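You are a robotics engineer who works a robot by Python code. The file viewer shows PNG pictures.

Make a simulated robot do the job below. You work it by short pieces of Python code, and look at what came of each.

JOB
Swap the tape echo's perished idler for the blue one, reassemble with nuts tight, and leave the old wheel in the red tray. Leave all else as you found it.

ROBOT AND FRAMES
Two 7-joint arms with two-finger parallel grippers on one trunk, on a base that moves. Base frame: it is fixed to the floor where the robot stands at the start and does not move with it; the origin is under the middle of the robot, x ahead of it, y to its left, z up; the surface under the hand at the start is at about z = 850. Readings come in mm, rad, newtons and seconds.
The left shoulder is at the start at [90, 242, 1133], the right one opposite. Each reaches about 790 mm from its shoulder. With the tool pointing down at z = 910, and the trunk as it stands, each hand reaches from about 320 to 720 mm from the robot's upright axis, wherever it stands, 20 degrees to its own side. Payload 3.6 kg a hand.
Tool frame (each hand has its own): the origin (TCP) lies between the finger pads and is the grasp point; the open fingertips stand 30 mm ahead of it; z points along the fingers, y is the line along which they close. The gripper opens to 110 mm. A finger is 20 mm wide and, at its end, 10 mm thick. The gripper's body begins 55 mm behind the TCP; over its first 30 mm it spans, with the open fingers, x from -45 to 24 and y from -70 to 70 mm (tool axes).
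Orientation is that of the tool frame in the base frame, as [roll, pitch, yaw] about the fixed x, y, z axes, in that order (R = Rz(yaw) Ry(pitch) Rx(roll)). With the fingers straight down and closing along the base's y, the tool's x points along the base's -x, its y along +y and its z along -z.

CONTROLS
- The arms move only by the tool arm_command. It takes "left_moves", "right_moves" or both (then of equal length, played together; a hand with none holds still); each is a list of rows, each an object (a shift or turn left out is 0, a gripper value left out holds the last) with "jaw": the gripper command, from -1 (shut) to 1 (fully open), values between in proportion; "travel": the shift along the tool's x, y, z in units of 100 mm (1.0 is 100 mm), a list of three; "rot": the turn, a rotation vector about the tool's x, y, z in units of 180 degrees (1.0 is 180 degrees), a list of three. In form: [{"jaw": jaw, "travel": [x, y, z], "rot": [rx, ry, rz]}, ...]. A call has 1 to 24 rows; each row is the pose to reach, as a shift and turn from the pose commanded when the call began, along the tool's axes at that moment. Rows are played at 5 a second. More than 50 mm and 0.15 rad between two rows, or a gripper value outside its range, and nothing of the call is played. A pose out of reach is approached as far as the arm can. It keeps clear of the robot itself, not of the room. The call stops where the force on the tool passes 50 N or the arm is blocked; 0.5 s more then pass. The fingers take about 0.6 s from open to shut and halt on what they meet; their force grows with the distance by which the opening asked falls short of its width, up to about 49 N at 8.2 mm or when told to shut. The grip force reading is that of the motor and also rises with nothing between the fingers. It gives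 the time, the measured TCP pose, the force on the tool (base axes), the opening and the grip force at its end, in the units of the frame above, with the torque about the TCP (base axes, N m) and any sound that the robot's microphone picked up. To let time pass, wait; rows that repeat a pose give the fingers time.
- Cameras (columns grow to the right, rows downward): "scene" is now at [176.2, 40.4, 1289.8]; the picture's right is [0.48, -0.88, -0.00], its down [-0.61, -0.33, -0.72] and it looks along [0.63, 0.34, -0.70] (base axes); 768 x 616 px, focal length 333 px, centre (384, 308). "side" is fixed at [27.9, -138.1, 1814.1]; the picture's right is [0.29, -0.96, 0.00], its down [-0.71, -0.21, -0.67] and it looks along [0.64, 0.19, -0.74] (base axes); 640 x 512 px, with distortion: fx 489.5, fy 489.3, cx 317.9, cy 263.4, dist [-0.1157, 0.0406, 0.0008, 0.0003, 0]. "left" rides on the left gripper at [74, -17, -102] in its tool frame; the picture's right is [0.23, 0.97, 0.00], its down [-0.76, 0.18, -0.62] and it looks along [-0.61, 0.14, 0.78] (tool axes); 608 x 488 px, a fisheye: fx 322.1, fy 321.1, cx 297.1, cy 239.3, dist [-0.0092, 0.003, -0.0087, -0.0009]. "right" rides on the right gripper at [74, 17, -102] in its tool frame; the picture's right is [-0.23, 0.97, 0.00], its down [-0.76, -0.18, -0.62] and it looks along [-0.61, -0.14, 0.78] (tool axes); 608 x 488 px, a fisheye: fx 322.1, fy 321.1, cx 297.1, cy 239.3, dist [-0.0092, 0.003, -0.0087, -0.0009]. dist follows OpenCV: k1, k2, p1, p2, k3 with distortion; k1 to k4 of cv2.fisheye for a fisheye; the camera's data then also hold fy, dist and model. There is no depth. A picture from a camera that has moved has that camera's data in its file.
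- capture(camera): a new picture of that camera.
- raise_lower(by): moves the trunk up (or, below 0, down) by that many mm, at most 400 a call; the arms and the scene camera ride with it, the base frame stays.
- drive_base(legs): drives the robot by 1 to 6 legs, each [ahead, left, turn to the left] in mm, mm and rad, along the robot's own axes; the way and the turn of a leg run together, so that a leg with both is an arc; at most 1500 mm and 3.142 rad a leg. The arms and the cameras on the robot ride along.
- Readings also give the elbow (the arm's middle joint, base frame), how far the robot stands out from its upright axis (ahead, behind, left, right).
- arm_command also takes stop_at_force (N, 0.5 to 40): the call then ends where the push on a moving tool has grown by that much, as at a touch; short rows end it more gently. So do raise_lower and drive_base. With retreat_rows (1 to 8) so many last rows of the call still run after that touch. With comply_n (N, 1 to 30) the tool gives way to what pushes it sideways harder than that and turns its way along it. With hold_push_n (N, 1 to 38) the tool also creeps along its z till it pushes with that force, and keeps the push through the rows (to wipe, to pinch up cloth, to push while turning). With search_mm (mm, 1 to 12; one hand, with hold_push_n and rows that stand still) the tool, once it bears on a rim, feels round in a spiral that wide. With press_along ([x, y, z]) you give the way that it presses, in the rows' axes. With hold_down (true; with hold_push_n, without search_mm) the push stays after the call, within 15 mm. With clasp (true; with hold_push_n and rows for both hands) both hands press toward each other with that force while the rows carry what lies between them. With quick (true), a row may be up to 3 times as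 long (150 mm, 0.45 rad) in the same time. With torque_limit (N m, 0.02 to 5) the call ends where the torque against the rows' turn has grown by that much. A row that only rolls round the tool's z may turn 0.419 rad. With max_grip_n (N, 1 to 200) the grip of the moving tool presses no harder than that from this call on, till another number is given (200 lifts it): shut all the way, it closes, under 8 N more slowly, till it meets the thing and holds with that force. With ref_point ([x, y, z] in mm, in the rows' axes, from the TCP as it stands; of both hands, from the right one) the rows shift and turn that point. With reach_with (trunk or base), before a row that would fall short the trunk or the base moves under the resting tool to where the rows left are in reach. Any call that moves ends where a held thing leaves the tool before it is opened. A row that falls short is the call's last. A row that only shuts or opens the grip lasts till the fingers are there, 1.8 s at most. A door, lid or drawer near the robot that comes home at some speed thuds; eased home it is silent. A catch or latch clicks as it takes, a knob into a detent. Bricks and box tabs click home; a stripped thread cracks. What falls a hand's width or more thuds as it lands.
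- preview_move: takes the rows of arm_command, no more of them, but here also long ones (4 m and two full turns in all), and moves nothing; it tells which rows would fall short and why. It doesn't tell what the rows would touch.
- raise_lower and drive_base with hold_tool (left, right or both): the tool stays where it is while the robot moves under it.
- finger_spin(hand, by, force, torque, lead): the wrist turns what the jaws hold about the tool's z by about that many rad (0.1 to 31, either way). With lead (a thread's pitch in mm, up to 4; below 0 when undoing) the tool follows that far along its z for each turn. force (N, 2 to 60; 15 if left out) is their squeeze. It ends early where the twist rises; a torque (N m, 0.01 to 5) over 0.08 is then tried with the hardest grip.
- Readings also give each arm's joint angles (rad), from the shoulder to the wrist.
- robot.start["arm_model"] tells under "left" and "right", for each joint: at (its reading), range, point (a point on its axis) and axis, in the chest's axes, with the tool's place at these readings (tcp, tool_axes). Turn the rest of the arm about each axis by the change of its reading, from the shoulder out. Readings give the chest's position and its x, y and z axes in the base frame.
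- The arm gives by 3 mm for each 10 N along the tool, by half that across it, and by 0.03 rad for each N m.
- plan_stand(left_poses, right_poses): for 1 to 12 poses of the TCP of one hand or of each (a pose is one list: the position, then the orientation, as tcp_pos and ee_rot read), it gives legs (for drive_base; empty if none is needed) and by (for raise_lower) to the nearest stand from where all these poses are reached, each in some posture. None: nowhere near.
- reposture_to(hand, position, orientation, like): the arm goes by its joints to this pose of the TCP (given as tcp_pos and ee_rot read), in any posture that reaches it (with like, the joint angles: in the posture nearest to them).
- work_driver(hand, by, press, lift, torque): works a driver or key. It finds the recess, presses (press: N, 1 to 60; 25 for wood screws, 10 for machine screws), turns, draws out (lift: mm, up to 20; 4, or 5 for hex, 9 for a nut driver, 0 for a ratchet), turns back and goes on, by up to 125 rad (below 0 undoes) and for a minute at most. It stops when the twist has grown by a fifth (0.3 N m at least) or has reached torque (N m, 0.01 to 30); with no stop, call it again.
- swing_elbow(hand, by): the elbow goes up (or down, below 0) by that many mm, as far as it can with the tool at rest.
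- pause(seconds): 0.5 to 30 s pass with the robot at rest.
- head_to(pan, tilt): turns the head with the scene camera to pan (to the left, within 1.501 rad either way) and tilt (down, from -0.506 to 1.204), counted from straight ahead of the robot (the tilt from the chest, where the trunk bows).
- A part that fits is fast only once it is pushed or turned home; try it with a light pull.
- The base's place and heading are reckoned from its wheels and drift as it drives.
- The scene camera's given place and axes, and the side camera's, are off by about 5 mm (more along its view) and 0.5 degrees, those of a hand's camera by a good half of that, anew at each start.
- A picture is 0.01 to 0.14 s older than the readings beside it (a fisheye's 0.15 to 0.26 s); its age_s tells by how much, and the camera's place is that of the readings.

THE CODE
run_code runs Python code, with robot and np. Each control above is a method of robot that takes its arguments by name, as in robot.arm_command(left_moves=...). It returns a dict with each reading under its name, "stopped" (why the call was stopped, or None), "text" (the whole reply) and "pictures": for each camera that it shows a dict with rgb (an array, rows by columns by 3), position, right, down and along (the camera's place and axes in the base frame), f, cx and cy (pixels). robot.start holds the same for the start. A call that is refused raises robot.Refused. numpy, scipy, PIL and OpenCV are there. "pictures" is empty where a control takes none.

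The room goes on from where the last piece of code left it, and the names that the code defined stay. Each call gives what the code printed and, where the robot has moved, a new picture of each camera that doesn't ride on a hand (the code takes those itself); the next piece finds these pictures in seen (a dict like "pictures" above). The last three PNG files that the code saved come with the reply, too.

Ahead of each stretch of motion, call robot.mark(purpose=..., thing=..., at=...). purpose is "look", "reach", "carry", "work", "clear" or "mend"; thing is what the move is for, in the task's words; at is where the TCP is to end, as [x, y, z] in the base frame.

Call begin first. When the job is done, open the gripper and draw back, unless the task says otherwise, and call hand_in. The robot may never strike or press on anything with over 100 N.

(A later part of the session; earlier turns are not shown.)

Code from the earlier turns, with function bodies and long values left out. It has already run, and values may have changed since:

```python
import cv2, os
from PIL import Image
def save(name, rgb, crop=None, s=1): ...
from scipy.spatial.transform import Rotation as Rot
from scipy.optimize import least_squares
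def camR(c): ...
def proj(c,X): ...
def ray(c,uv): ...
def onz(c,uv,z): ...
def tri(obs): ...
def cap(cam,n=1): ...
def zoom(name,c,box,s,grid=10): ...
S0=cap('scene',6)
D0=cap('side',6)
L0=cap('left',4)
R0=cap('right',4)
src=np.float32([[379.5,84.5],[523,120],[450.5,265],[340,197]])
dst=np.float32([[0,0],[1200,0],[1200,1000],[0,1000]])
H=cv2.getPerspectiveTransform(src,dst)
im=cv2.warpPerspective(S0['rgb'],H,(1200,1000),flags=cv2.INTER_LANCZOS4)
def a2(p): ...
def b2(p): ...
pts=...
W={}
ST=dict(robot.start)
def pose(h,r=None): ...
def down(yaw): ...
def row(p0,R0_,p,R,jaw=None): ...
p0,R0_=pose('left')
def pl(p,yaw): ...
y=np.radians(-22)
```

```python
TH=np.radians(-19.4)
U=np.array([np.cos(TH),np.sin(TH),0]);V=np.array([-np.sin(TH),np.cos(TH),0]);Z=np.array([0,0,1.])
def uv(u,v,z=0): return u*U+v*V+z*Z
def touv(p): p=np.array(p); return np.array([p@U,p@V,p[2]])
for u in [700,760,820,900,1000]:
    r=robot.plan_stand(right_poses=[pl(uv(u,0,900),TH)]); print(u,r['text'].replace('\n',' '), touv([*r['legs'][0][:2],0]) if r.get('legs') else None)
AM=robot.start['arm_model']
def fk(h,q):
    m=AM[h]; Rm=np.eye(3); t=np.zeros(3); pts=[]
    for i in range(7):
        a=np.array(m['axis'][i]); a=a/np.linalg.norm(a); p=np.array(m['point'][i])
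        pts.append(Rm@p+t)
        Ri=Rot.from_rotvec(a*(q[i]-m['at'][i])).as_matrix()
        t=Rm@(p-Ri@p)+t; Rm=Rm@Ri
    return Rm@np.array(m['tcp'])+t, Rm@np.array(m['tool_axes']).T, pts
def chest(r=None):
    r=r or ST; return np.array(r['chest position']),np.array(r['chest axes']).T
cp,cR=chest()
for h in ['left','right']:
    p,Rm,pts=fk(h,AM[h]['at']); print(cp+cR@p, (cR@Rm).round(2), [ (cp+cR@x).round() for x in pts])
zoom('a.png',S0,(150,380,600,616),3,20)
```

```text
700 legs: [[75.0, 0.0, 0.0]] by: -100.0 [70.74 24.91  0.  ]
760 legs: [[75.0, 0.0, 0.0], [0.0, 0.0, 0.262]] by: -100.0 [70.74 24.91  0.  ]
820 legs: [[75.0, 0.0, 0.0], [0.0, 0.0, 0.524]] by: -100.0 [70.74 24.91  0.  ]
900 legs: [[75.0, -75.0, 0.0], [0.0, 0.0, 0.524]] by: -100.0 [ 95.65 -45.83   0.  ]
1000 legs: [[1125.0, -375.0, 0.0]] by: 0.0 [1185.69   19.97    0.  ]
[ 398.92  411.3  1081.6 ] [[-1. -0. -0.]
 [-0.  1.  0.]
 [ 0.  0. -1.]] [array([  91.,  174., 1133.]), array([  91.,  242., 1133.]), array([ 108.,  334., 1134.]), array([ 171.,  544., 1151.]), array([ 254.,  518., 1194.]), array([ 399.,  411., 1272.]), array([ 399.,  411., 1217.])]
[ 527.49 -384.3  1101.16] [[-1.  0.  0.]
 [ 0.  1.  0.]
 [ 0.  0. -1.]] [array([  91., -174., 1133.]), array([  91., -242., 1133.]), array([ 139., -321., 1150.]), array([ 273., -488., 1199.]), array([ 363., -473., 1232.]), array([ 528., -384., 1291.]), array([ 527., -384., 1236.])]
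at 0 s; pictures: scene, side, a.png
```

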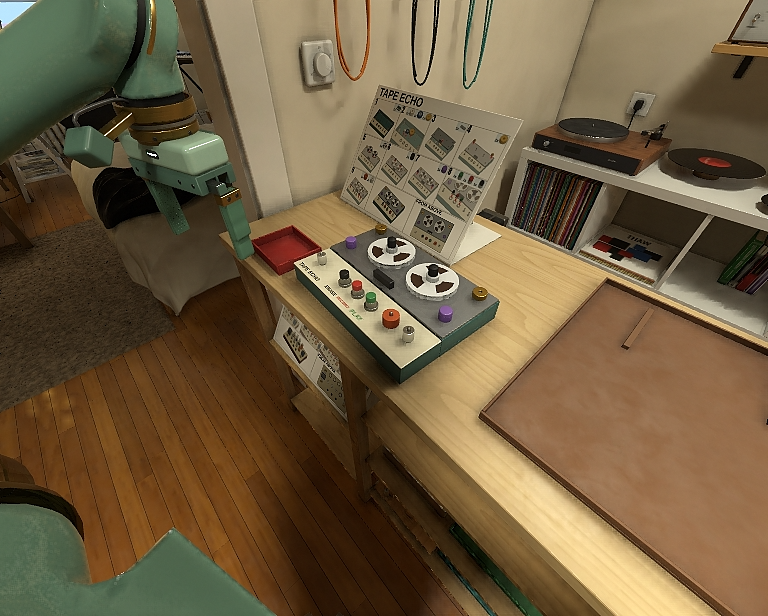

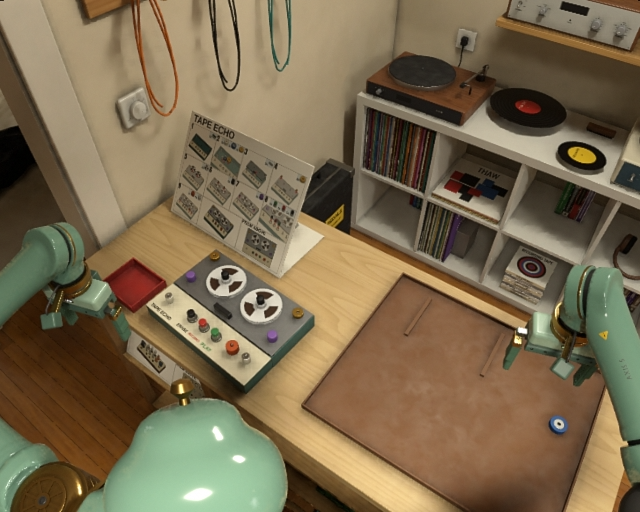

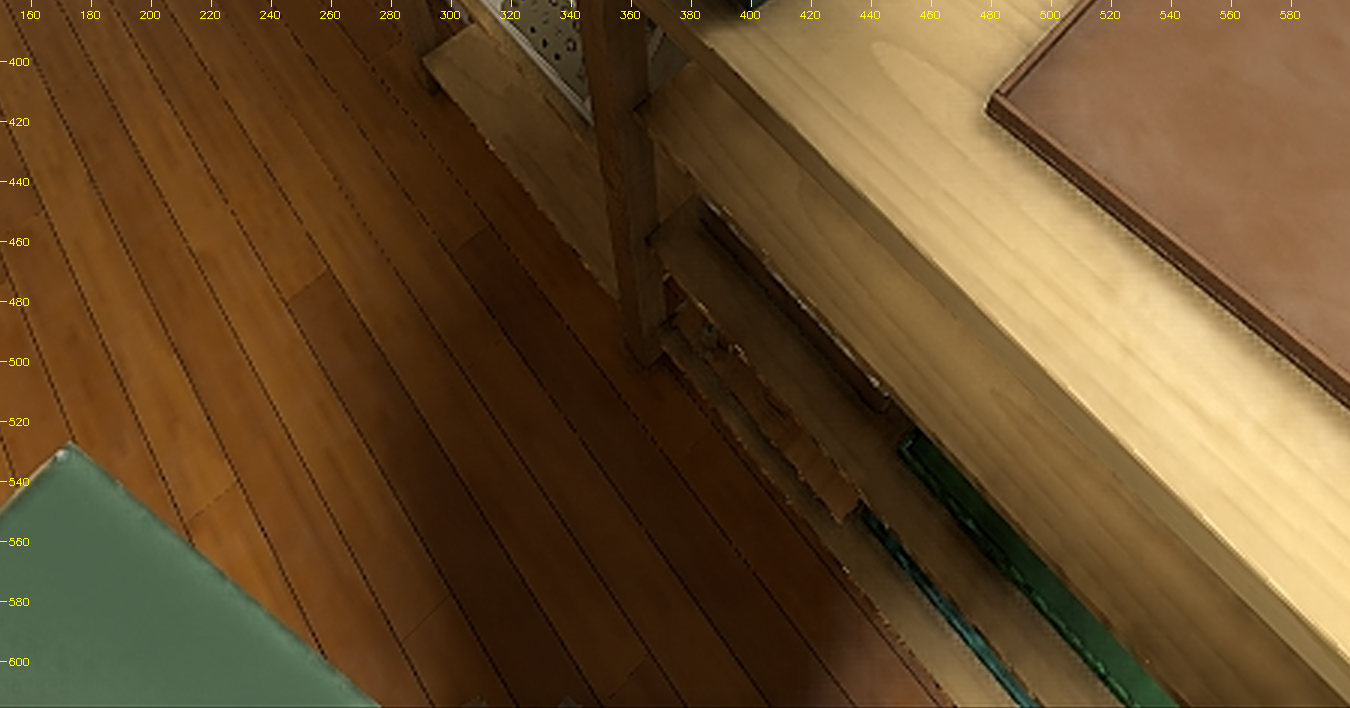

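```python
def upd(r):
    global ST
    if 'left_tcp_pos' in r: ST=dict(r)
    return r
def brief(r,h=None):
    s=f"t={r.get('t')} stopped={r['stopped']}"
    for k in ([h] if h else ['left','right']):
        s+=f"\n {k} p={np.array(r[k+'_tcp_pos'])} rpy={r[k+'_ee_rot']} F={r[k+'_ft_force']} T={r[k+'_torque']} open={r[k+'_opening']} g={r[k+'_grip_force']} q={r[k+'_joint angles']}"
    print(s)
d=uv(50,255); print(d)
robot.mark(purpose='reach',thing='tape echo',at=[float(x) for x in np.array(ST['right_tcp_pos'])+d])
r=upd(robot.drive_base(legs=[[float(d[0]),float(d[1]),0.0]])); print(r['text'])
robot.mark(purpose='look',thing='tape echo',at=list(ST['right_tcp_pos']))
r=upd(robot.head_to(pan=-0.2,tilt=0.78)); print(r['text'])
S1=cap('scene',6); D1=cap('side',4); L1=cap('left',4); R1=cap('right',4)
save('l.png',L1['rgb'],s=2); save('r.png',R1['rgb'],s=2)
```

```text
[131.86 223.91   0.  ]
t: 2.5
left_tcp_pos: [531.1, 636.8, 1080.2]
left_ee_rot: [3.142, 0.0, 3.14]
left_ft_force: [0.7, 0.5, -0.2]
left_torque: [-0.01, -0.01, -0.04]
left_opening: 109.8
left_grip_force: 0.0
left_joint angles: [1.876, 1.396, -1.218, 1.984, 2.861, -2.615, 1.714]
left_elbow: [305.2, 771.5, 1150.4]
right_tcp_pos: [657.7, -157.5, 1100.9]
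right_ee_rot: [3.141, 0.0, 3.137]
right_ft_force: [-0.3, 0.3, 0.1]
right_torque: [-0.02, 0.0, 0.01]
right_opening: 109.8
right_grip_force: 0.1
right_joint angles: [2.122, 0.998, -1.578, 1.466, -2.314, 2.402, 2.724]
right_elbow: [402.6, -258.8, 1199.8]
trunk travel left (down, up): [-249.0, 514.0]
robot x, y, heading: [134.6, 226.2, -0.002]
stands out: [581.0, 301.0, 612.0, 550.0]
chest position: [203.4, 228.2, 1135.8]
chest axes: [[0.9804, -0.0024, -0.1972], [0.0024, 1.0, -0.0004], [0.1972, -0.0001, 0.9804]]
head pan, tilt: [0.497, 0.771]
t: 4.0
left_tcp_pos: [529.8, 637.3, 1079.9]
left_ee_rot: [3.142, 0.0, 3.14]
left_ft_force: [0.7, 0.0, 0.1]
left_torque: [0.02, 0.0, 0.0]
left_opening: 109.8
left_grip_force: 0.2
left_joint angles: [1.876, 1.396, -1.218, 1.984, 2.861, -2.615, 1.714]
left_elbow: [302.9, 768.1, 1151.7]
right_tcp_pos: [657.1, -159.8, 1100.1]
right_ee_rot: [3.141, 0.0, 3.137]
right_ft_force: [-0.7, 0.1, -0.9]
right_torque: [-0.02, 0.02, -0.01]
right_opening: 109.8
right_grip_force: 0.1
right_joint angles: [2.122, 0.998, -1.578, 1.466, -2.314, 2.402, 2.724]
right_elbow: [402.6, -258.8, 1199.8]
trunk travel left (down, up): [-249.0, 514.0]
robot x, y, heading: [134.4, 225.9, -0.002]
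stands out: [581.0, 301.0, 611.0, 551.0]
chest position: [201.5, 225.7, 1135.6]
chest axes: [[0.9804, -0.0024, -0.197], [0.0024, 1.0, 0.0], [0.197, -0.0005, 0.9804]]
head pan, tilt: [-0.202, 0.782]
at 4 s; pictures: scene, side, l.png, r.png
```

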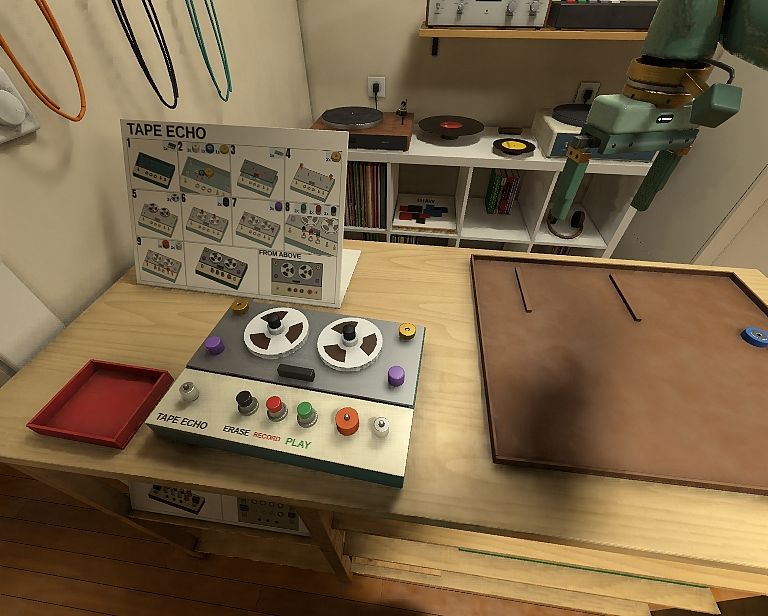

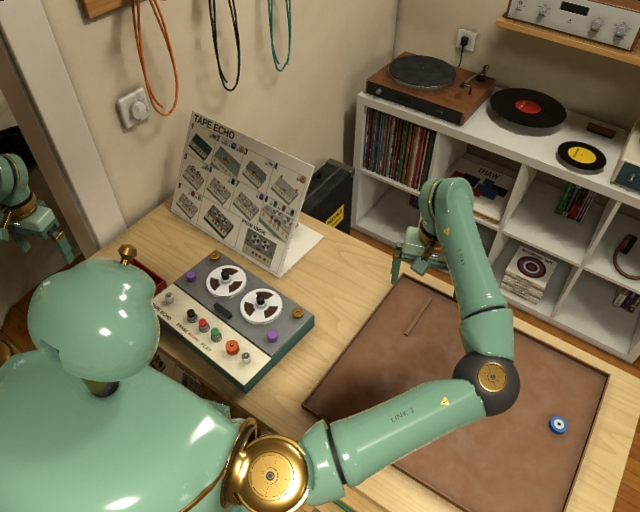

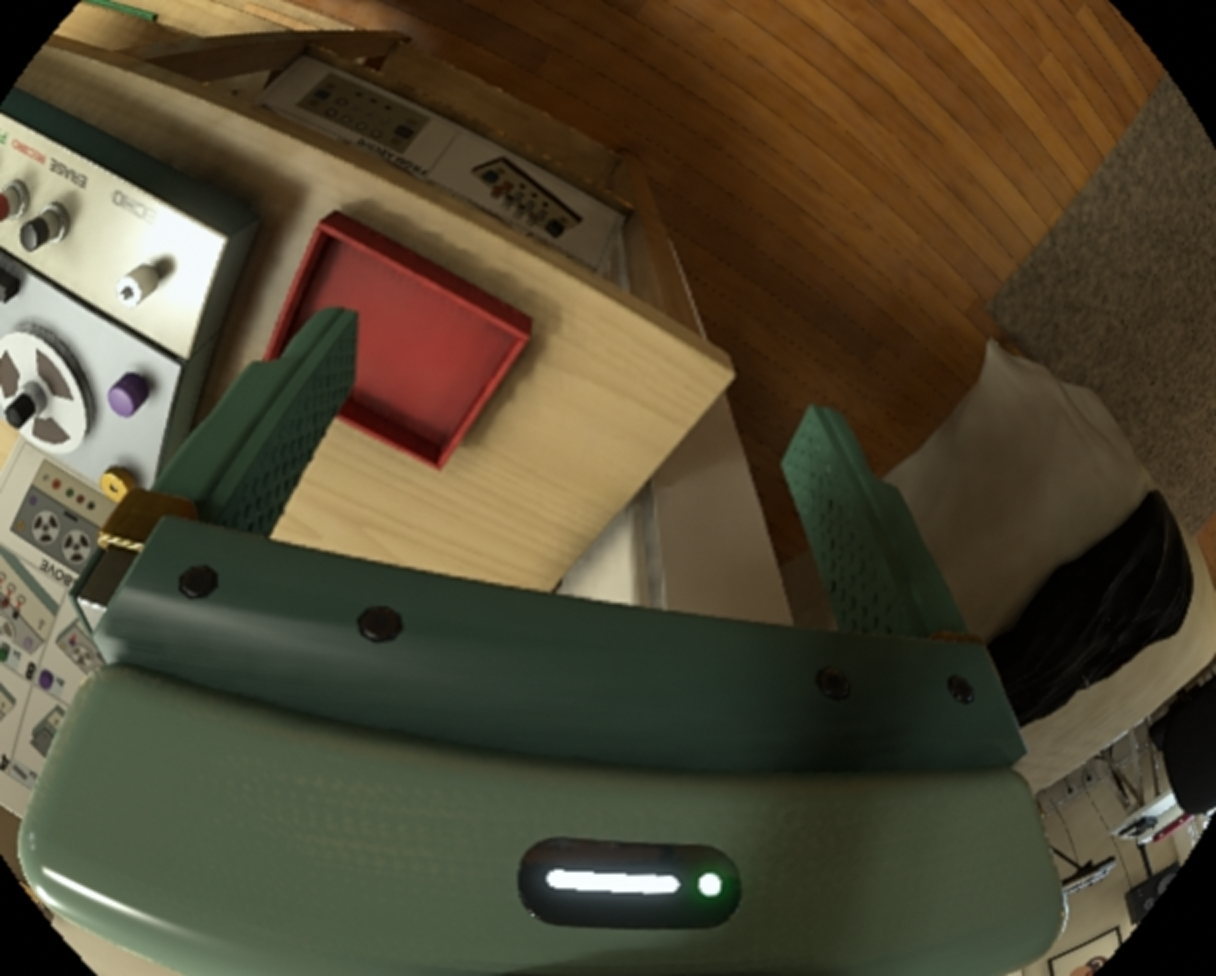

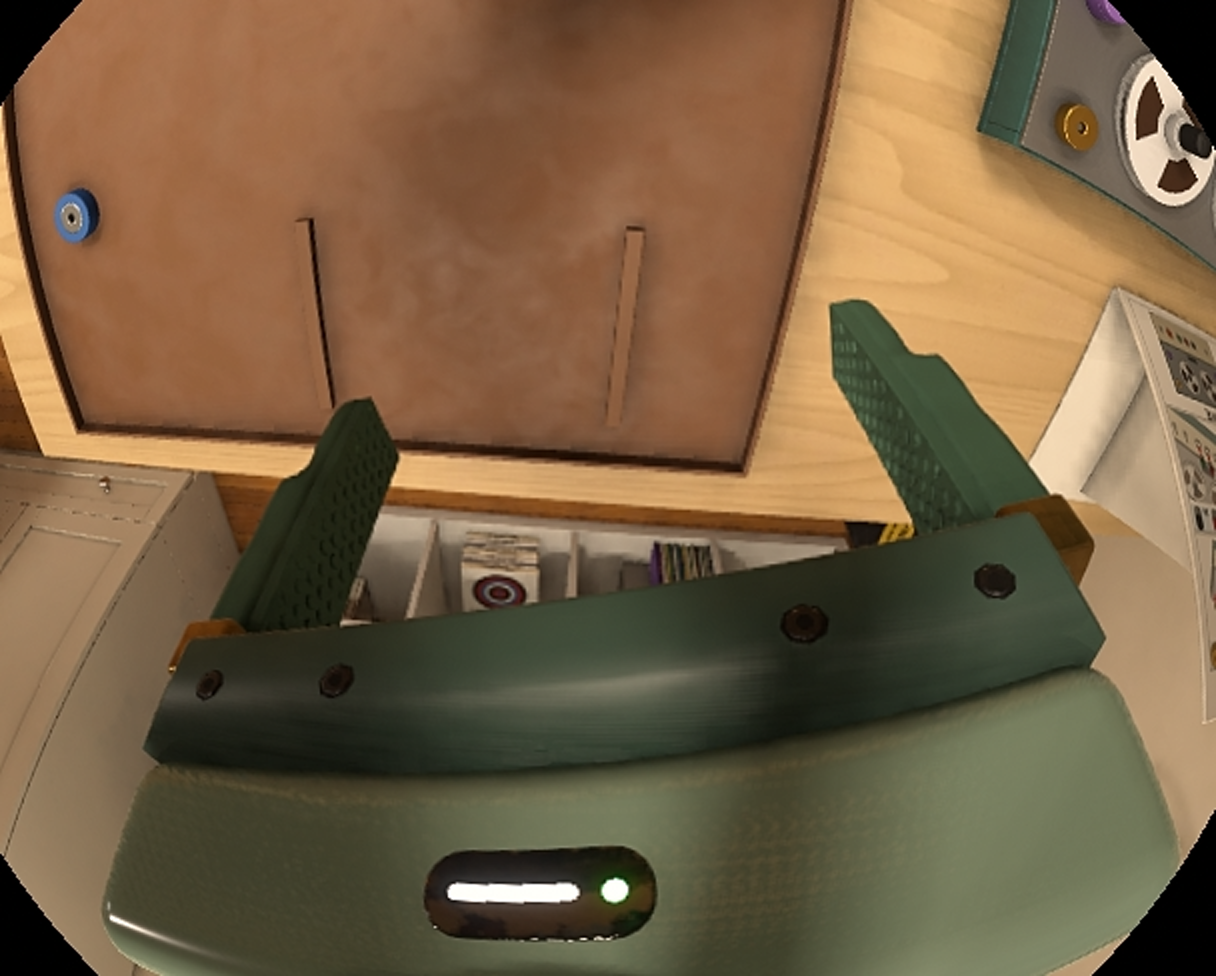

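```python
S1=cap('scene',10)
im=zoom(None,S1,(112,112,356,312),6,0); Image.fromarray(np.clip(im*1.35,0,255).astype(np.uint8)).save('a.png')
zoom('b.png',S1,(140,290,440,490),5)
zoom('c.png',L1,(0,30,160,290),5)
print({k:v for k,v in S1.items() if k!='rgb'})
```

```text
{'position': array([ 315.5,  209.3, 1289. ]), 'right': array([-0.2 , -0.98,  0.  ]), 'down': array([-0.69,  0.14, -0.71]), 'along': array([ 0.69, -0.14, -0.7 ]), 'f': 333.4, 'cx': 384.0, 'cy': 308.0, 'age_s': 0.029}
at 4 s; pictures: a.png, b.png, c.png
```

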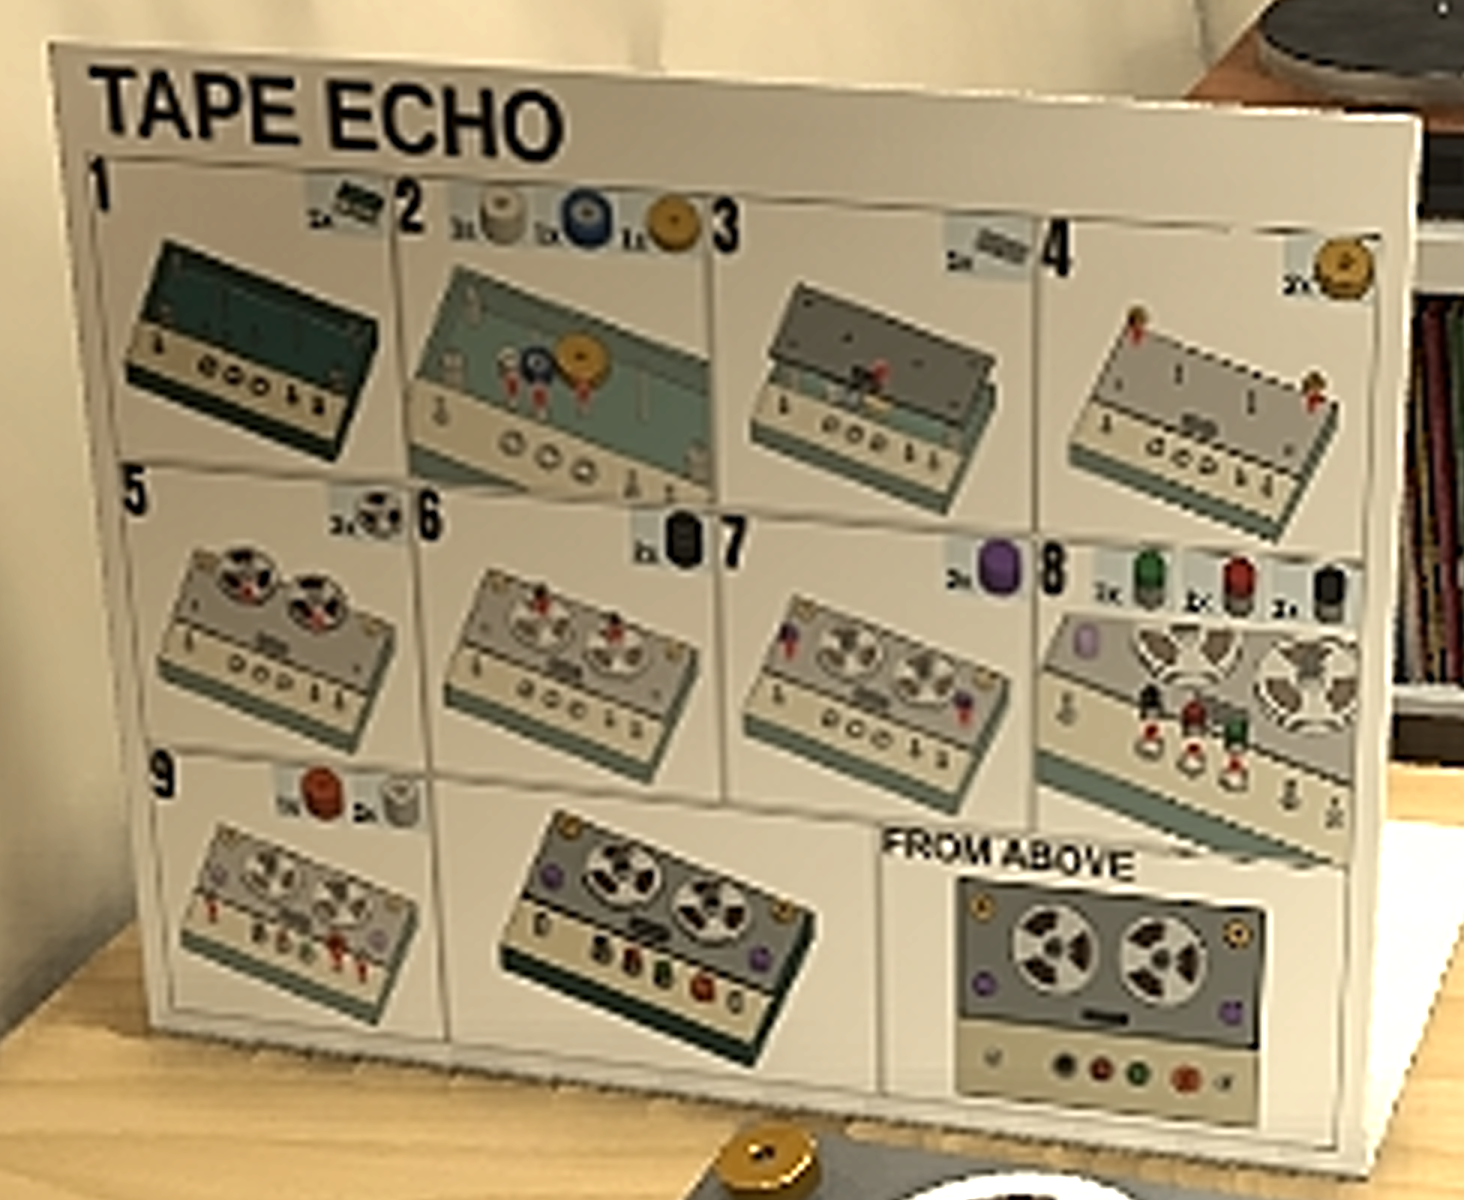

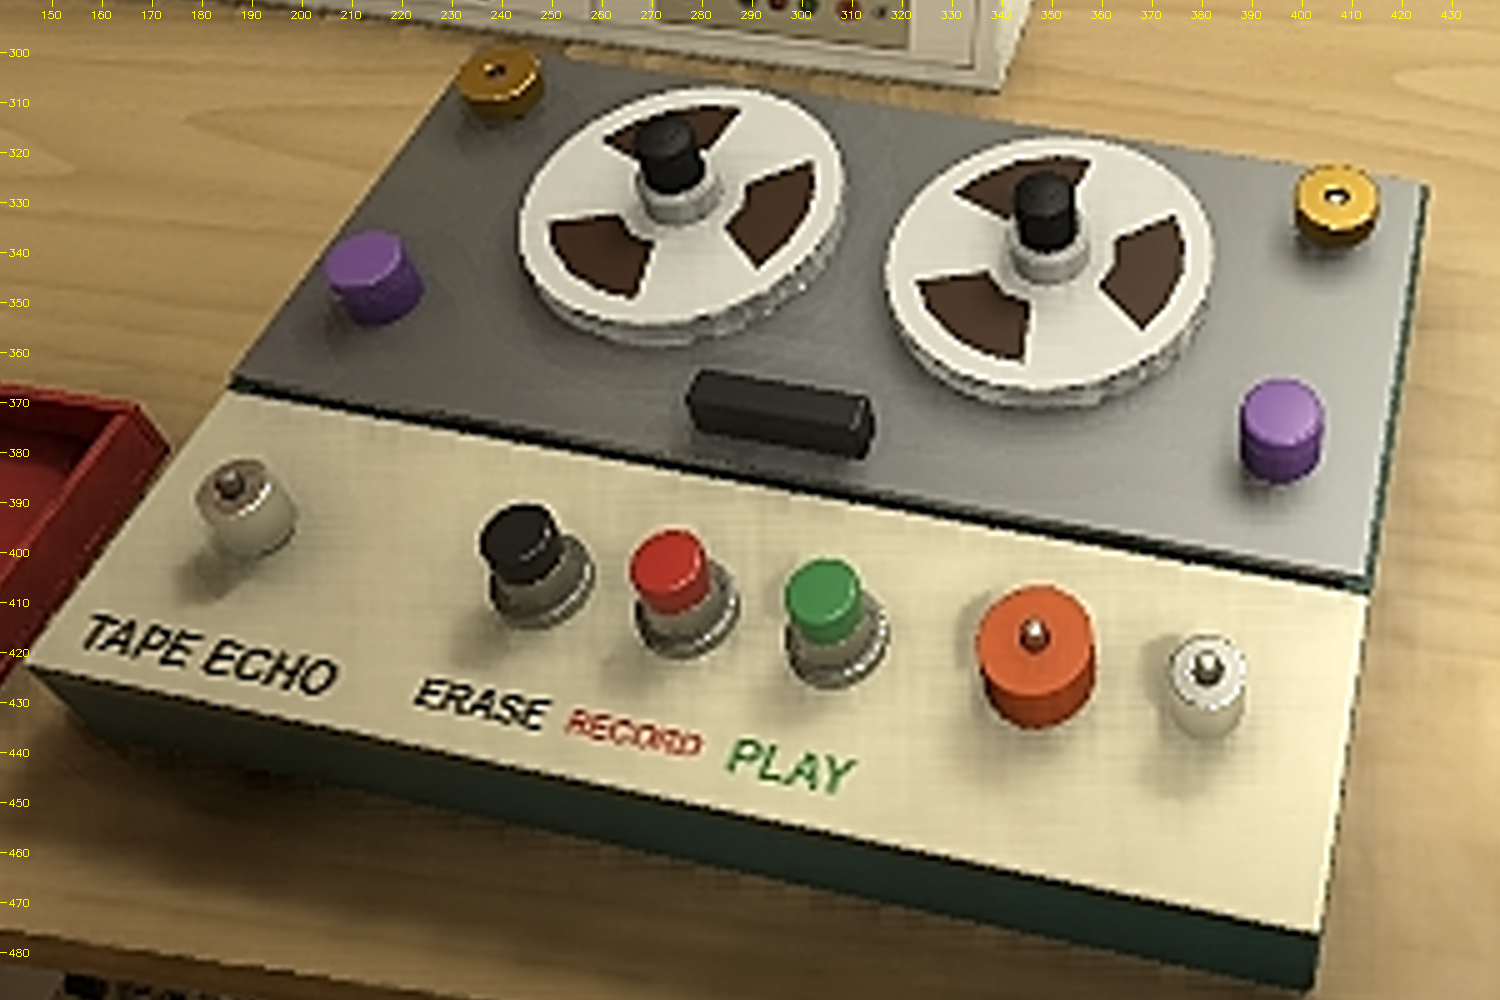

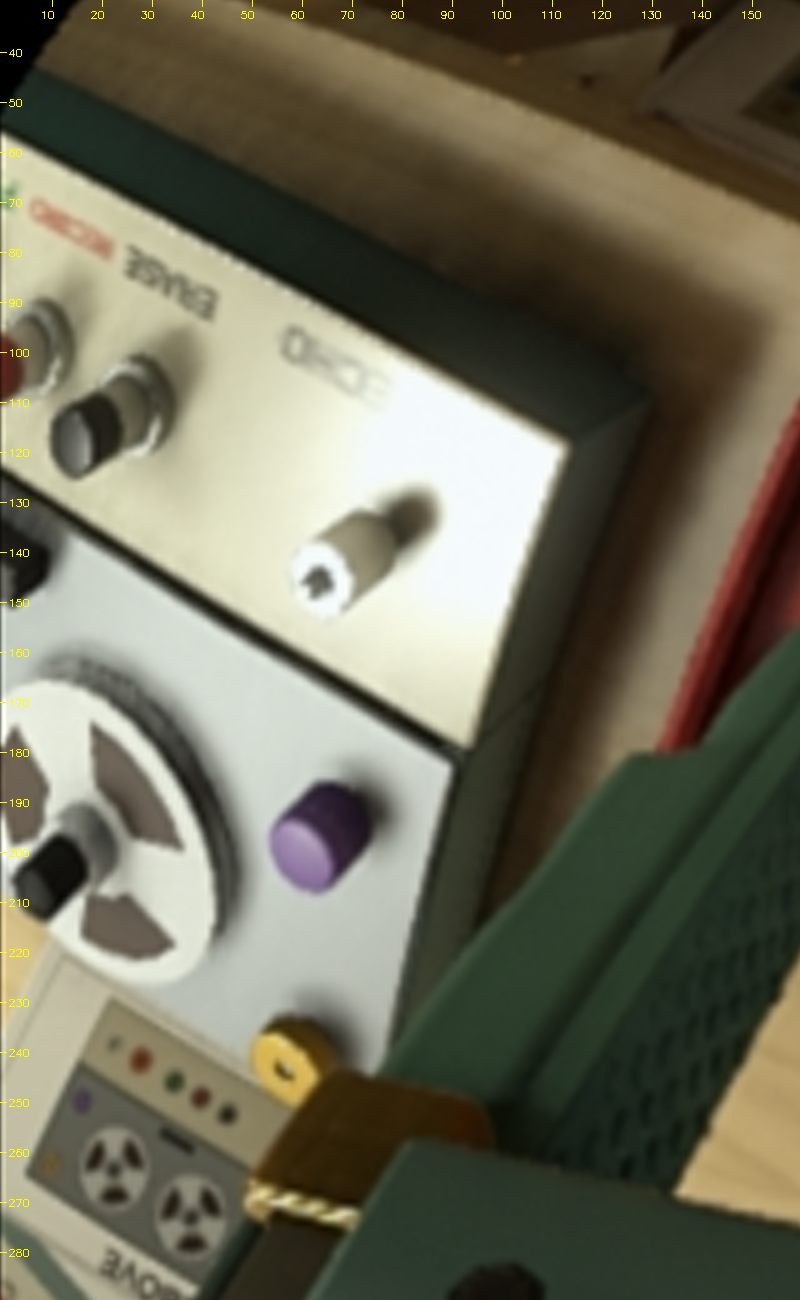

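```python
def zz(box,s): return lambda p:(box[0]+(p[0]+.5)/s-.5,box[1]+(p[1]+.5)/s-.5)
s1=zz((140,290),5); l1=zz((0,30),5); x2=zz((0,0),2)
OBS=[]  # (camname, camdata, pre-drive?, point, uv, sigma)
for k,(a,b,l) in pts.items():
    OBS.append(('scene',S0,1,k,a2(a),.6)); OBS.append(('side',D0,1,k,b2(b),.6))
    if l: OBS.append(('left',L0,1,k,x2(l),1.))
for k,p in dict(FRtop=(1318,933),FLtop=(25,667),seamR=(1367,595),seamL=(228,390),BRtop=(1430,186),FRbot=(1311,993),purpR=(1282,408),purpL=(366,260),nutR=(1337,195),nutL=(497,70),capR=(1045,192),capL=(665,135),orange=(1034,630),guideR=(1208,662),guideL=(229,482),green=(823,590),red=(668,560),black=(519,534)).items(): OBS.append(('scene',S1,0,k,s1(p),.6))
for k,p in dict(FLtop=(568,443),seamL=(470,745),purpL=(302,850),nutL=(282,1068),capL=(35,895),guideL=(315,583),black=(70,440)).items(): OBS.append(('left',L1,0,k,l1(p),.6))
for k,p in dict(nutR=(1081,128),BRtop=(1020,146),blue=(72,218),rib1a=(635,229),rib1b=(613,425),rib2a=(303,219),matBL=(746,471),capR=(1203,143)).items(): OBS.append(('right',R1,0,k,x2(p),1.))
for k,p in dict(blue=(421,280),rib2a=(729,329),rib2b=(694,497),rib1a=(987,369)).items(): OBS.append(('right',R0,1,k,x2(p),1.))
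for k,p in dict(blue=(756,335),rib1a=(528,311),rib1b=(517,267),rib2a=(638,320),rib2b=(611,275),matFL=(492,461),matBL=(471,255),t1=(27,425),t2=(90,359),t3=(167,370),t4=(115,441)).items(): OBS.append(('scene',S1,0,k,p,1.2))
for k,p in dict(blue=(559,423.5),matFL=(302,405),matBL=(403,272.5),rib1a=(406,334.5),rib1b=(430,298),rib2a=(482,375),rib2b=(502,334)).items(): OBS.append(('side',D0,1,k,p,1.))
for k,p in dict(t1=(531,335),t2=(440,468),t4=(322,222)).items(): OBS.append(('left',L1,0,k,x2(p),1.5))
for k,p in dict(t1=(252,241),t2=(292,225),t3=(321,247),t4=(278,267)).items(): OBS.append(('scene',S0,1,k,p,1.5))
CN=['scene','side','left','right']
def corr(c,e,odo=None):
    c=dict(c); Rm=camR(c); pos=np.array(c['position'],float)+e[:3]@Rm
    Rm=Rot.from_rotvec(e[3:6]).as_matrix()@Rm
    if odo is not None:
        Rz=Rot.from_rotvec([0,0,odo[2]]).as_matrix(); c0=np.array([134,226,0.]); pos=Rz@(pos-c0)+c0+[odo[0],odo[1],0]; Rm=Rm@Rz.T
    c['position']=pos; c['right'],c['down'],c['along']=Rm; return c
def BA(OBS,extra=None,verbose=True):
    names=sorted({o[3] for o in OBS}); names=[n for n in names if sum(o[3]==n for o in OBS)>1]; ob=[o for o in OBS if o[3] in names]
    X0=np.array([tri([(o[1],o[4]) for o in ob if o[3]==n])[0] for n in names])
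    sig=np.array([[4,4,6,.007,.007,.007]]*2+[[2,2,3,.004,.004,.004]]*2)
    groups={}
    for o in ob: groups.setdefault(id(o[1]),[]).append(o)
    def res(x):
        E=x[:24].reshape(4,6)*sig; odo=x[24:27]*[4,4,.005]; X=x[27:].reshape(-1,3); r=[]
        for g in groups.values():
            o=g[0]; c=corr(o[1],E[CN.index(o[0])],odo if o[2] else None)
            r.append(((proj(c,X[[names.index(o[3]) for o in g]])-np.array([o[4] for o in g]))/np.array([o[5] for o in g])[:,None]).ravel())
        r.append(x[:27])
        if extra: r.append(np.array(extra(dict(zip(names,X)),E)))
        return np.concatenate(r)
    s=least_squares(res,np.r_[np.zeros(27),X0.ravel()],loss='soft_l1')
    E=s.x[:24].reshape(4,6)*sig; Wd=dict(zip(names,s.x[27:].reshape(-1,3)))
    if verbose: print('rms',np.sqrt(np.mean(s.fun**2)),'odo',s.x[24:27]*[4,4,5]); print(E*[1,1,1,1000,1000,1000])
    return Wd,dict(zip(CN,E))
def ex(Wd,E):
    z=lambda k:Wd[k][2]
    return [(z(a)-z(b))/.3 for a,b in [('FRtop','FLtop'),('FRtop','seamR'),('FRtop','seamL'),('purpR','purpL'),('nutR','nutL'),('capR','capL'),('guideR','guideL'),('green','black'),('rib1a','rib2a'),('rib1b','rib2b'),('rib1a','rib1b'),('t1','t2'),('t1','t4'),('t1','t3')]]
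W,E=BA(OBS,ex)
for k,v in W.items(): print(k,v,touv(v))
```

```text
Traceback (most recent call last):
  File "code8", line 4, in <module>
    for k,(a,b,l) in pts.items():
                     ^^^^^^^^^
AttributeError: 'list' object has no attribute 'items'
at 4 s; pictures: none, as the robot has not moved
```

```python
PT0={'FRtop':((606,794),(655,875),(118,241)),'FLtop':((70,266),(66,390),(595,509)),'seamR':((808,652),(818,708),(90,358)),'seamL':((247,193),(230,260),(526,585)),
'BRtop':((1098,455),(1074,453),None),'FRbot':((600,870),(665,922),(153,220)),
'purpR':((829,498),(825,563),(101,430)),'purpL':((355,146),(333,205),None),'nutR':((1002,406),(979,429),(90,505)),'nutL':((506,84),(478,92),None),
'capR':((768,286),(752,349),None),'capL':((559,143),(540,205),None),'orange':((556,513),(580,627),(173,382)),'guideR':((644,592),(663,688),(118,349)),'guideL':((209,217),(201,326),(498,553)),
'green':((455,424),(479,545),None),'red':((385,365),(405,489),None),'black':((322,309),(335,433),(376,491))}
OBS=[]
for k,(a,b,l) in PT0.items():
    OBS.append(('scene',S0,1,k,a2(a),.6)); OBS.append(('side',D0,1,k,b2(b),.6))
    if l: OBS.append(('left',L0,1,k,x2(l),1.))
for k,p in dict(FRtop=(1318,933),FLtop=(25,667),seamR=(1367,595),seamL=(228,390),BRtop=(1430,186),FRbot=(1311,993),purpR=(1282,408),purpL=(366,260),nutR=(1337,195),nutL=(497,70),capR=(1045,192),capL=(665,135),orange=(1034,630),guideR=(1208,662),guideL=(229,482),green=(823,590),red=(668,560),black=(519,534)).items(): OBS.append(('scene',S1,0,k,s1(p),.6))
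for k,p in dict(FLtop=(568,443),seamL=(470,745),purpL=(302,850),nutL=(282,1068),capL=(35,895),guideL=(315,583),black=(70,440)).items(): OBS.append(('left',L1,0,k,l1(p),.6))
for k,p in dict(nutR=(1081,128),BRtop=(1020,146),blue=(72,218),rib1a=(635,229),rib1b=(613,425),rib2a=(303,219),matBL=(746,471),capR=(1203,143)).items(): OBS.append(('right',R1,0,k,x2(p),1.))
for k,p in dict(blue=(421,280),rib2a=(729,329),rib2b=(694,497),rib1a=(987,369)).items(): OBS.append(('right',R0,1,k,x2(p),1.))
for k,p in dict(blue=(756,335),rib1a=(528,311),rib1b=(517,267),rib2a=(638,320),rib2b=(611,275),matFL=(492,461),matBL=(471,255),t1=(27,425),t2=(90,359),t3=(167,370),t4=(115,441)).items(): OBS.append(('scene',S1,0,k,p,1.2))
for k,p in dict(blue=(559,423.5),matFL=(302,405),matBL=(403,272.5),rib1a=(406,334.5),rib1b=(430,298),rib2a=(482,375),rib2b=(502,334)).items(): OBS.append(('side',D0,1,k,p,1.))
for k,p in dict(t1=(531,335),t2=(440,468),t4=(322,222)).items(): OBS.append(('left',L1,0,k,x2(p),1.5))
for k,p in dict(t1=(252,241),t2=(292,225),t3=(321,247),t4=(278,267)).items(): OBS.append(('scene',S0,1,k,p,1.5))
CN=['scene','side','left','right']
def corr(c,e,odo=None):
    c=dict(c); Rm=camR(c); pos=np.array(c['position'],float)+e[:3]@Rm
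    Rm=Rot.from_rotvec(e[3:6]).as_matrix()@Rm
    if odo is not None:
        Rz=Rot.from_rotvec([0,0,odo[2]]).as_matrix(); c0=np.array([134,226,0.]); pos=Rz@(pos-c0)+c0+[odo[0],odo[1],0]; Rm=Rm@Rz.T
    c['position']=pos; c['right'],c['down'],c['along']=Rm; return c
def BA(OBS,extra=None,verbose=True):
    names=sorted({o[3] for o in OBS}); names=[n for n in names if sum(o[3]==n for o in OBS)>1]; ob=[o for o in OBS if o[3] in names]
    X0=np.array([tri([(o[1],o[4]) for o in ob if o[3]==n])[0] for n in names])
    sig=np.array([[4,4,6,.007,.007,.007]]*2+[[2,2,3,.004,.004,.004]]*2)
    groups={}
    for o in ob: groups.setdefault(id(o[1]),[]).append(o)
    def res(x):
        E=x[:24].reshape(4,6)*sig; odo=x[24:27]*[4,4,.005]; X=x[27:].reshape(-1,3); r=[]
        for g in groups.values():
            o=g[0]; c=corr(o[1],E[CN.index(o[0])],odo if o[2] else None)
            r.append(((proj(c,X[[names.index(o[3]) for o in g]])-np.array([o[4] for o in g]))/np.array([o[5] for o in g])[:,None]).ravel())
        r.append(x[:27])
        if extra: r.append(np.array(extra(dict(zip(names,X)),E)))
        return np.concatenate(r)
    s=least_squares(res,np.r_[np.zeros(27),X0.ravel()],loss='soft_l1',max_nfev=40)
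    E=s.x[:24].reshape(4,6)*sig; Wd=dict(zip(names,s.x[27:].reshape(-1,3)))
    if verbose: print('rms',np.sqrt(np.mean(s.fun**2)),'odo',s.x[24:27]*[4,4,5]); print(E*[1,1,1,1000,1000,1000])
    return Wd,dict(zip(CN,E))
def ex(Wd,E):
    z=lambda k:Wd[k][2]
    return [(z(a)-z(b))/.3 for a,b in [('FRtop','FLtop'),('FRtop','seamR'),('FRtop','seamL'),('purpR','purpL'),('nutR','nutL'),('capR','capL'),('guideR','guideL'),('green','black'),('rib1a','rib2a'),('rib1b','rib2b'),('rib1a','rib1b'),('t1','t2'),('t1','t4'),('t1','t3')]]
W,E=BA(OBS,ex)
for k,v in W.items(): print(k,v,touv(v))
```

```text
rms 0.5142648301264989 odo [-1.08  2.92 -2.43]
[[ 4.81 -0.53  1.13 -7.39 -2.17  4.66]
 [-2.43  0.97  6.    3.52  0.96 -1.36]
 [ 1.38 -0.28 -0.18 -0.37 -1.63 -0.72]
 [-2.27  0.38  1.22  0.02  1.53  2.01]]
BRtop [652.5   66.   897.31] [593.53 278.99 897.31]
FLtop [569.62 455.6  893.54] [385.95 618.93 893.54]
FRbot [443.39 154.21 853.94] [366.99 292.73 853.94]
FRtop [443.17 153.99 893.53] [366.86 292.44 893.53]
black [564.16 328.99 921.41] [422.85 497.7  921.41]
blue [ 553.14 -492.42  862.86] [ 685.29 -280.73  862.86]
capL [682.39 294.33 936.62] [545.88 504.28 936.62]
capR [636.45 187.59 936.63] [538.   388.35 936.63]
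green [533.94 255.88 921.42] [418.63 418.71 921.42]
guideL [595.6  402.93 919.53] [427.94 577.89 919.53]
guideR [497.98 168.59 919.56] [413.71 324.43 919.56]
matBL [ 864.14 -104.75  863.59] [849.87 188.23 863.59]
matFL [453.28  32.06 849.42] [416.9  180.8  849.42]
nutL [745.33 353.54 914.75] [585.58 581.04 914.75]
nutR [639.22  99.8  914.73] [569.78 306.46 914.73]
orange [513.04 207.09 921.41] [415.13 365.75 921.41]
purpL [668.98 382.37 916.21] [503.99 582.87 916.21]
purpR [566.13 134.65 916.22] [489.26 315.05 916.22]
red [551.3  293.99 918.03] [422.35 460.42 918.03]
rib1a [ 686.85 -145.84  857.89] [696.3   90.58 857.89]
rib1b [ 810.3  -185.54  857.91] [825.92  94.14 857.91]
rib2a [ 627.32 -326.55  857.88] [700.17 -99.64 857.88]
rib2b [ 751.3  -365.91  857.92] [830.18 -95.58 857.92]
seamL [647.21 423.93 893.54] [469.65 614.84 893.54]
seamR [521.24 121.78 893.58] [451.2  288.   893.58]
t1 [611.52 620.87 869.74] [370.57 788.74 869.74]
t2 [712.8  582.86 869.77] [478.72 786.53 869.77]
t3 [668.5  463.18 869.74] [476.69 658.94 869.74]
t4 [565.33 500.18 869.72] [367.09 659.56 869.72]
at 4 s; pictures: none, as the robot has not moved
```

```python
import time
YD=np.radians(-22.7)
A=np.array([np.cos(YD),np.sin(YD),0]);B=np.array([-np.sin(YD),np.cos(YD),0])
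def jac_ik(h,q,p,R,iters=60):
    cp,cR=chest(); pc=cR.T@(np.array(p)-cp); Rc=cR.T@R.as_matrix(); rg=np.array(AM[h]['range']); q0=np.array(q,float)
    def f(q):
        pp,Rm,_=fk(h,q); return np.r_[pp-pc,300*Rot.from_matrix(Rc.T@Rm).as_rotvec(),0.3*(q-q0)]
    s=least_squares(f,np.clip(q0,rg[:,0]+1e-3,rg[:,1]-1e-3),bounds=(rg[:,0],rg[:,1]),max_nfev=iters); return s.x,np.linalg.norm(s.fun[:6])
def prev(h,p,yaw):
    p0,R0_=pose(h); return robot.preview_move(**{h+'_moves':[row(p0,R0_,p,down(yaw))]})['text']
T={'right':dict(purpR=[566,135,930],capR=[636,188,950],nutR=[639,100,935],handle=[610,262,930],idler=[650,260,900],blue=[553,-492,885],rib=[660,-236,895],mat=[460,-60,885],capL=[682,294,950]),'left':dict(purpL=[669,382,930],capL=[682,294,950],nutL=[745,354,935],idler=[650,260,900],tray=[640,540,895],park=[760,520,885])}
for h in T:
    for k,p in T[h].items():
        for yw in ([-22.7,22.3,67.3] if h=='right' else [-22.7,-67.7]):
            q,e=jac_ik(h,ST[h+'_joint angles'],p,down(np.radians(yw))); print(h,k,yw,q,round(e,1),prev(h,p,np.radians(yw))[:130])
```

```text
right purpR -22.7 [ 1.52  0.42 -1.12  1.46 -2.86  2.86  3.  ] 159.9 right hand would fall short: row 1 (row 1: joint 5, 7 at its end (1 is at the shoulder); short by 208.0 mm and 0.227 rad; another 
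right purpR 22.3 [ 1.34  0.44 -1.08  1.93 -2.86  2.59  3.  ] 22.2 right hand would fall short: row 1 (row 1: joint 5, 7 at its end (1 is at the shoulder); short by 65.0 mm and 0.07 rad; another po
right purpR 67.3 [ 1.66  0.52 -1.49  1.98 -2.3   2.    2.76] 0.0 every row is in reach
right capR -22.7 [ 1.79 -0.4  -1.14  0.03 -2.86  2.38  3.  ] 122.5 right hand would fall short: row 1 (row 1: joint 5, 7 at its end (1 is at the shoulder); short by 225.0 mm and 0.227 rad; another 
right capR 22.3 [ 1.46  0.22 -1.13  1.58 -2.86  2.49  3.  ] 1.3 every row is in reach
right capR 67.3 [ 1.73  0.29 -1.5   1.58 -2.27  2.    2.59] 0.0 every row is in reach
right nutR -22.7 [ 1.55  0.38 -1.11  1.24 -2.86  2.71  3.  ] 118.2 right hand would fall short: row 1 (row 1: joint 5, 7 at its end (1 is at the shoulder); short by 165.0 mm and 0.227 rad; another 
right nutR 22.3 [ 1.44  0.49 -1.16  1.73 -2.71  2.36  3.  ] 0.0 every row is in reach
right nutR 67.3 [ 1.71  0.55 -1.52  1.73 -2.25  1.96  2.5 ] 0.0 every row is in reach
right handle -22.7 [ 1.74 -0.4  -1.22  0.26 -2.86  2.56  3.  ] 139.3 right hand would fall short: row 1 (row 1: joint 5, 7 at its end (1 is at the shoulder); short by 297.0 mm and 0.244 rad; another 
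right handle 22.3 [ 1.46  0.01 -1.17  1.38 -2.86  2.46  3.  ] 29.8 right hand would fall short: row 1 (row 1: joint 5, 7 at its end (1 is at the shoulder); short by 150.0 mm and 0.122 rad; another 
right handle 67.3 [ 1.7   0.09 -1.53  1.5  -2.27  1.95  2.73] 0.0 every row is in reach
right idler -22.7 [ 1.7  -0.4  -1.07  0.11 -2.86  2.31  3.  ] 124.9 right hand would fall short: row 1 (row 1: joint 5, 7 at its end (1 is at the shoulder); short by 301.0 mm and 0.244 rad; another 
right idler 22.3 [ 1.42 -0.02 -1.17  1.23 -2.86  2.31  3.  ] 15.6 right hand would fall short: row 1 (row 1: joint 5, 7 at its end (1 is at the shoulder); short by 117.0 mm and 0.105 rad; another 
right idler 67.3 [ 1.66  0.05 -1.55  1.3  -2.28  1.89  2.61] 0.0 every row is in reach
right blue -22.7 [ 1.6   1.29 -1.57  0.7  -2.    1.72  2.42] 0.0 every row is in reach
right blue 22.3 [ 1.62  1.29 -1.61  0.7  -1.98  1.71  1.63] 0.0 every row is in reach
right blue 67.3 [ 1.64  1.29 -1.64  0.7  -1.96  1.7   0.85] 0.0 every row is in reach
right rib -22.7 [ 1.14  1.03 -0.77  1.41 -2.68  2.18  3.  ] 0.0 every row is in reach
right rib 22.3 [ 1.67  1.13 -1.58  1.41 -2.14  1.77  2.48] 0.0 every row is in reach
right rib 67.3 [ 1.72  1.13 -1.65  1.41 -2.1   1.73  1.71] 0.0 every row is in reach
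right mat -22.7 [ 0.17  0.99  0.16  2.37 -2.86  2.66  3.  ] 88.5 right hand would fall short: row 1 (row 1: joint 5, 7 at its end (1 is at the shoulder); short by 142.0 mm and 0.192 rad; another 
right mat 22.3 [ 0.64  1.15 -0.57  2.48 -2.7   2.28  3.  ] 0.0 every row is in reach
right mat 67.3 [ 1.72  1.32 -1.76  2.48 -2.3   1.72  2.62] 0.0 every row is in reach
right capL -22.7 [ 1.79 -0.4  -1.11  0.19 -2.86  2.43  3.  ] 109.1 right hand would fall short: row 1 (row 1: joint 5, 7 at its end (1 is at the shoulder); short by 301.0 mm and 0.244 rad; another 
right capL 22.3 [ 1.58 -0.16 -1.19  0.98 -2.77  2.26  3.  ] 0.0 every row is in reach
right capL 67.3 [ 1.75 -0.12 -1.51  0.98 -2.26  1.97  2.42] 0.0 every row is in reach
left purpL -22.7 [ 1.44  0.53 -1.15  1.62  2.15 -2.31  1.45] 0.0 every row is in reach
left purpL -67.7 [ 1.24  0.41 -0.83  1.62  2.3  -2.81  0.97] 0.0 every row is in reach
left capL -22.7 [ 1.55  0.28 -1.21  1.42  2.15 -2.3   1.52] 0.0 every row is in reach
left capL -67.7 [ 1.45  0.24 -1.06  1.42  2.16 -2.5   0.84] 0.0 every row is in reach
left nutL -22.7 [ 1.58  0.31 -1.24  1.14  2.05 -2.16  1.14] 0.0 every row is in reach
left nutL -67.7 [ 1.52  0.29 -1.12  1.14  2.01 -2.26  0.4 ] 0.0 every row is in reach
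left idler -22.7 [ 1.45  0.24 -1.27  1.5   2.02 -2.2   1.57] 0.0 every row is in reach
left idler -67.7 [ 1.39  0.22 -1.18  1.5   2.02 -2.31  0.83] 0.0 every row is in reach
left tray -22.7 [ 1.2   0.92 -0.94  1.76  2.06 -2.22  1.09] 0.0 every row is in reach
left tray -67.7 [ 0.92  0.7  -0.47  1.76  2.27 -2.86  0.67] 0.0 every row is in reach
left park -22.7 [ 1.44  0.58 -1.12  1.08  1.9  -2.06  0.73] 0.0 every row is in reach
left park -67.7 [ 1.42  0.57 -1.07  1.08  1.88 -2.09 -0.05] 0.0 every row is in reach
at 4 s; pictures: scene, side
```

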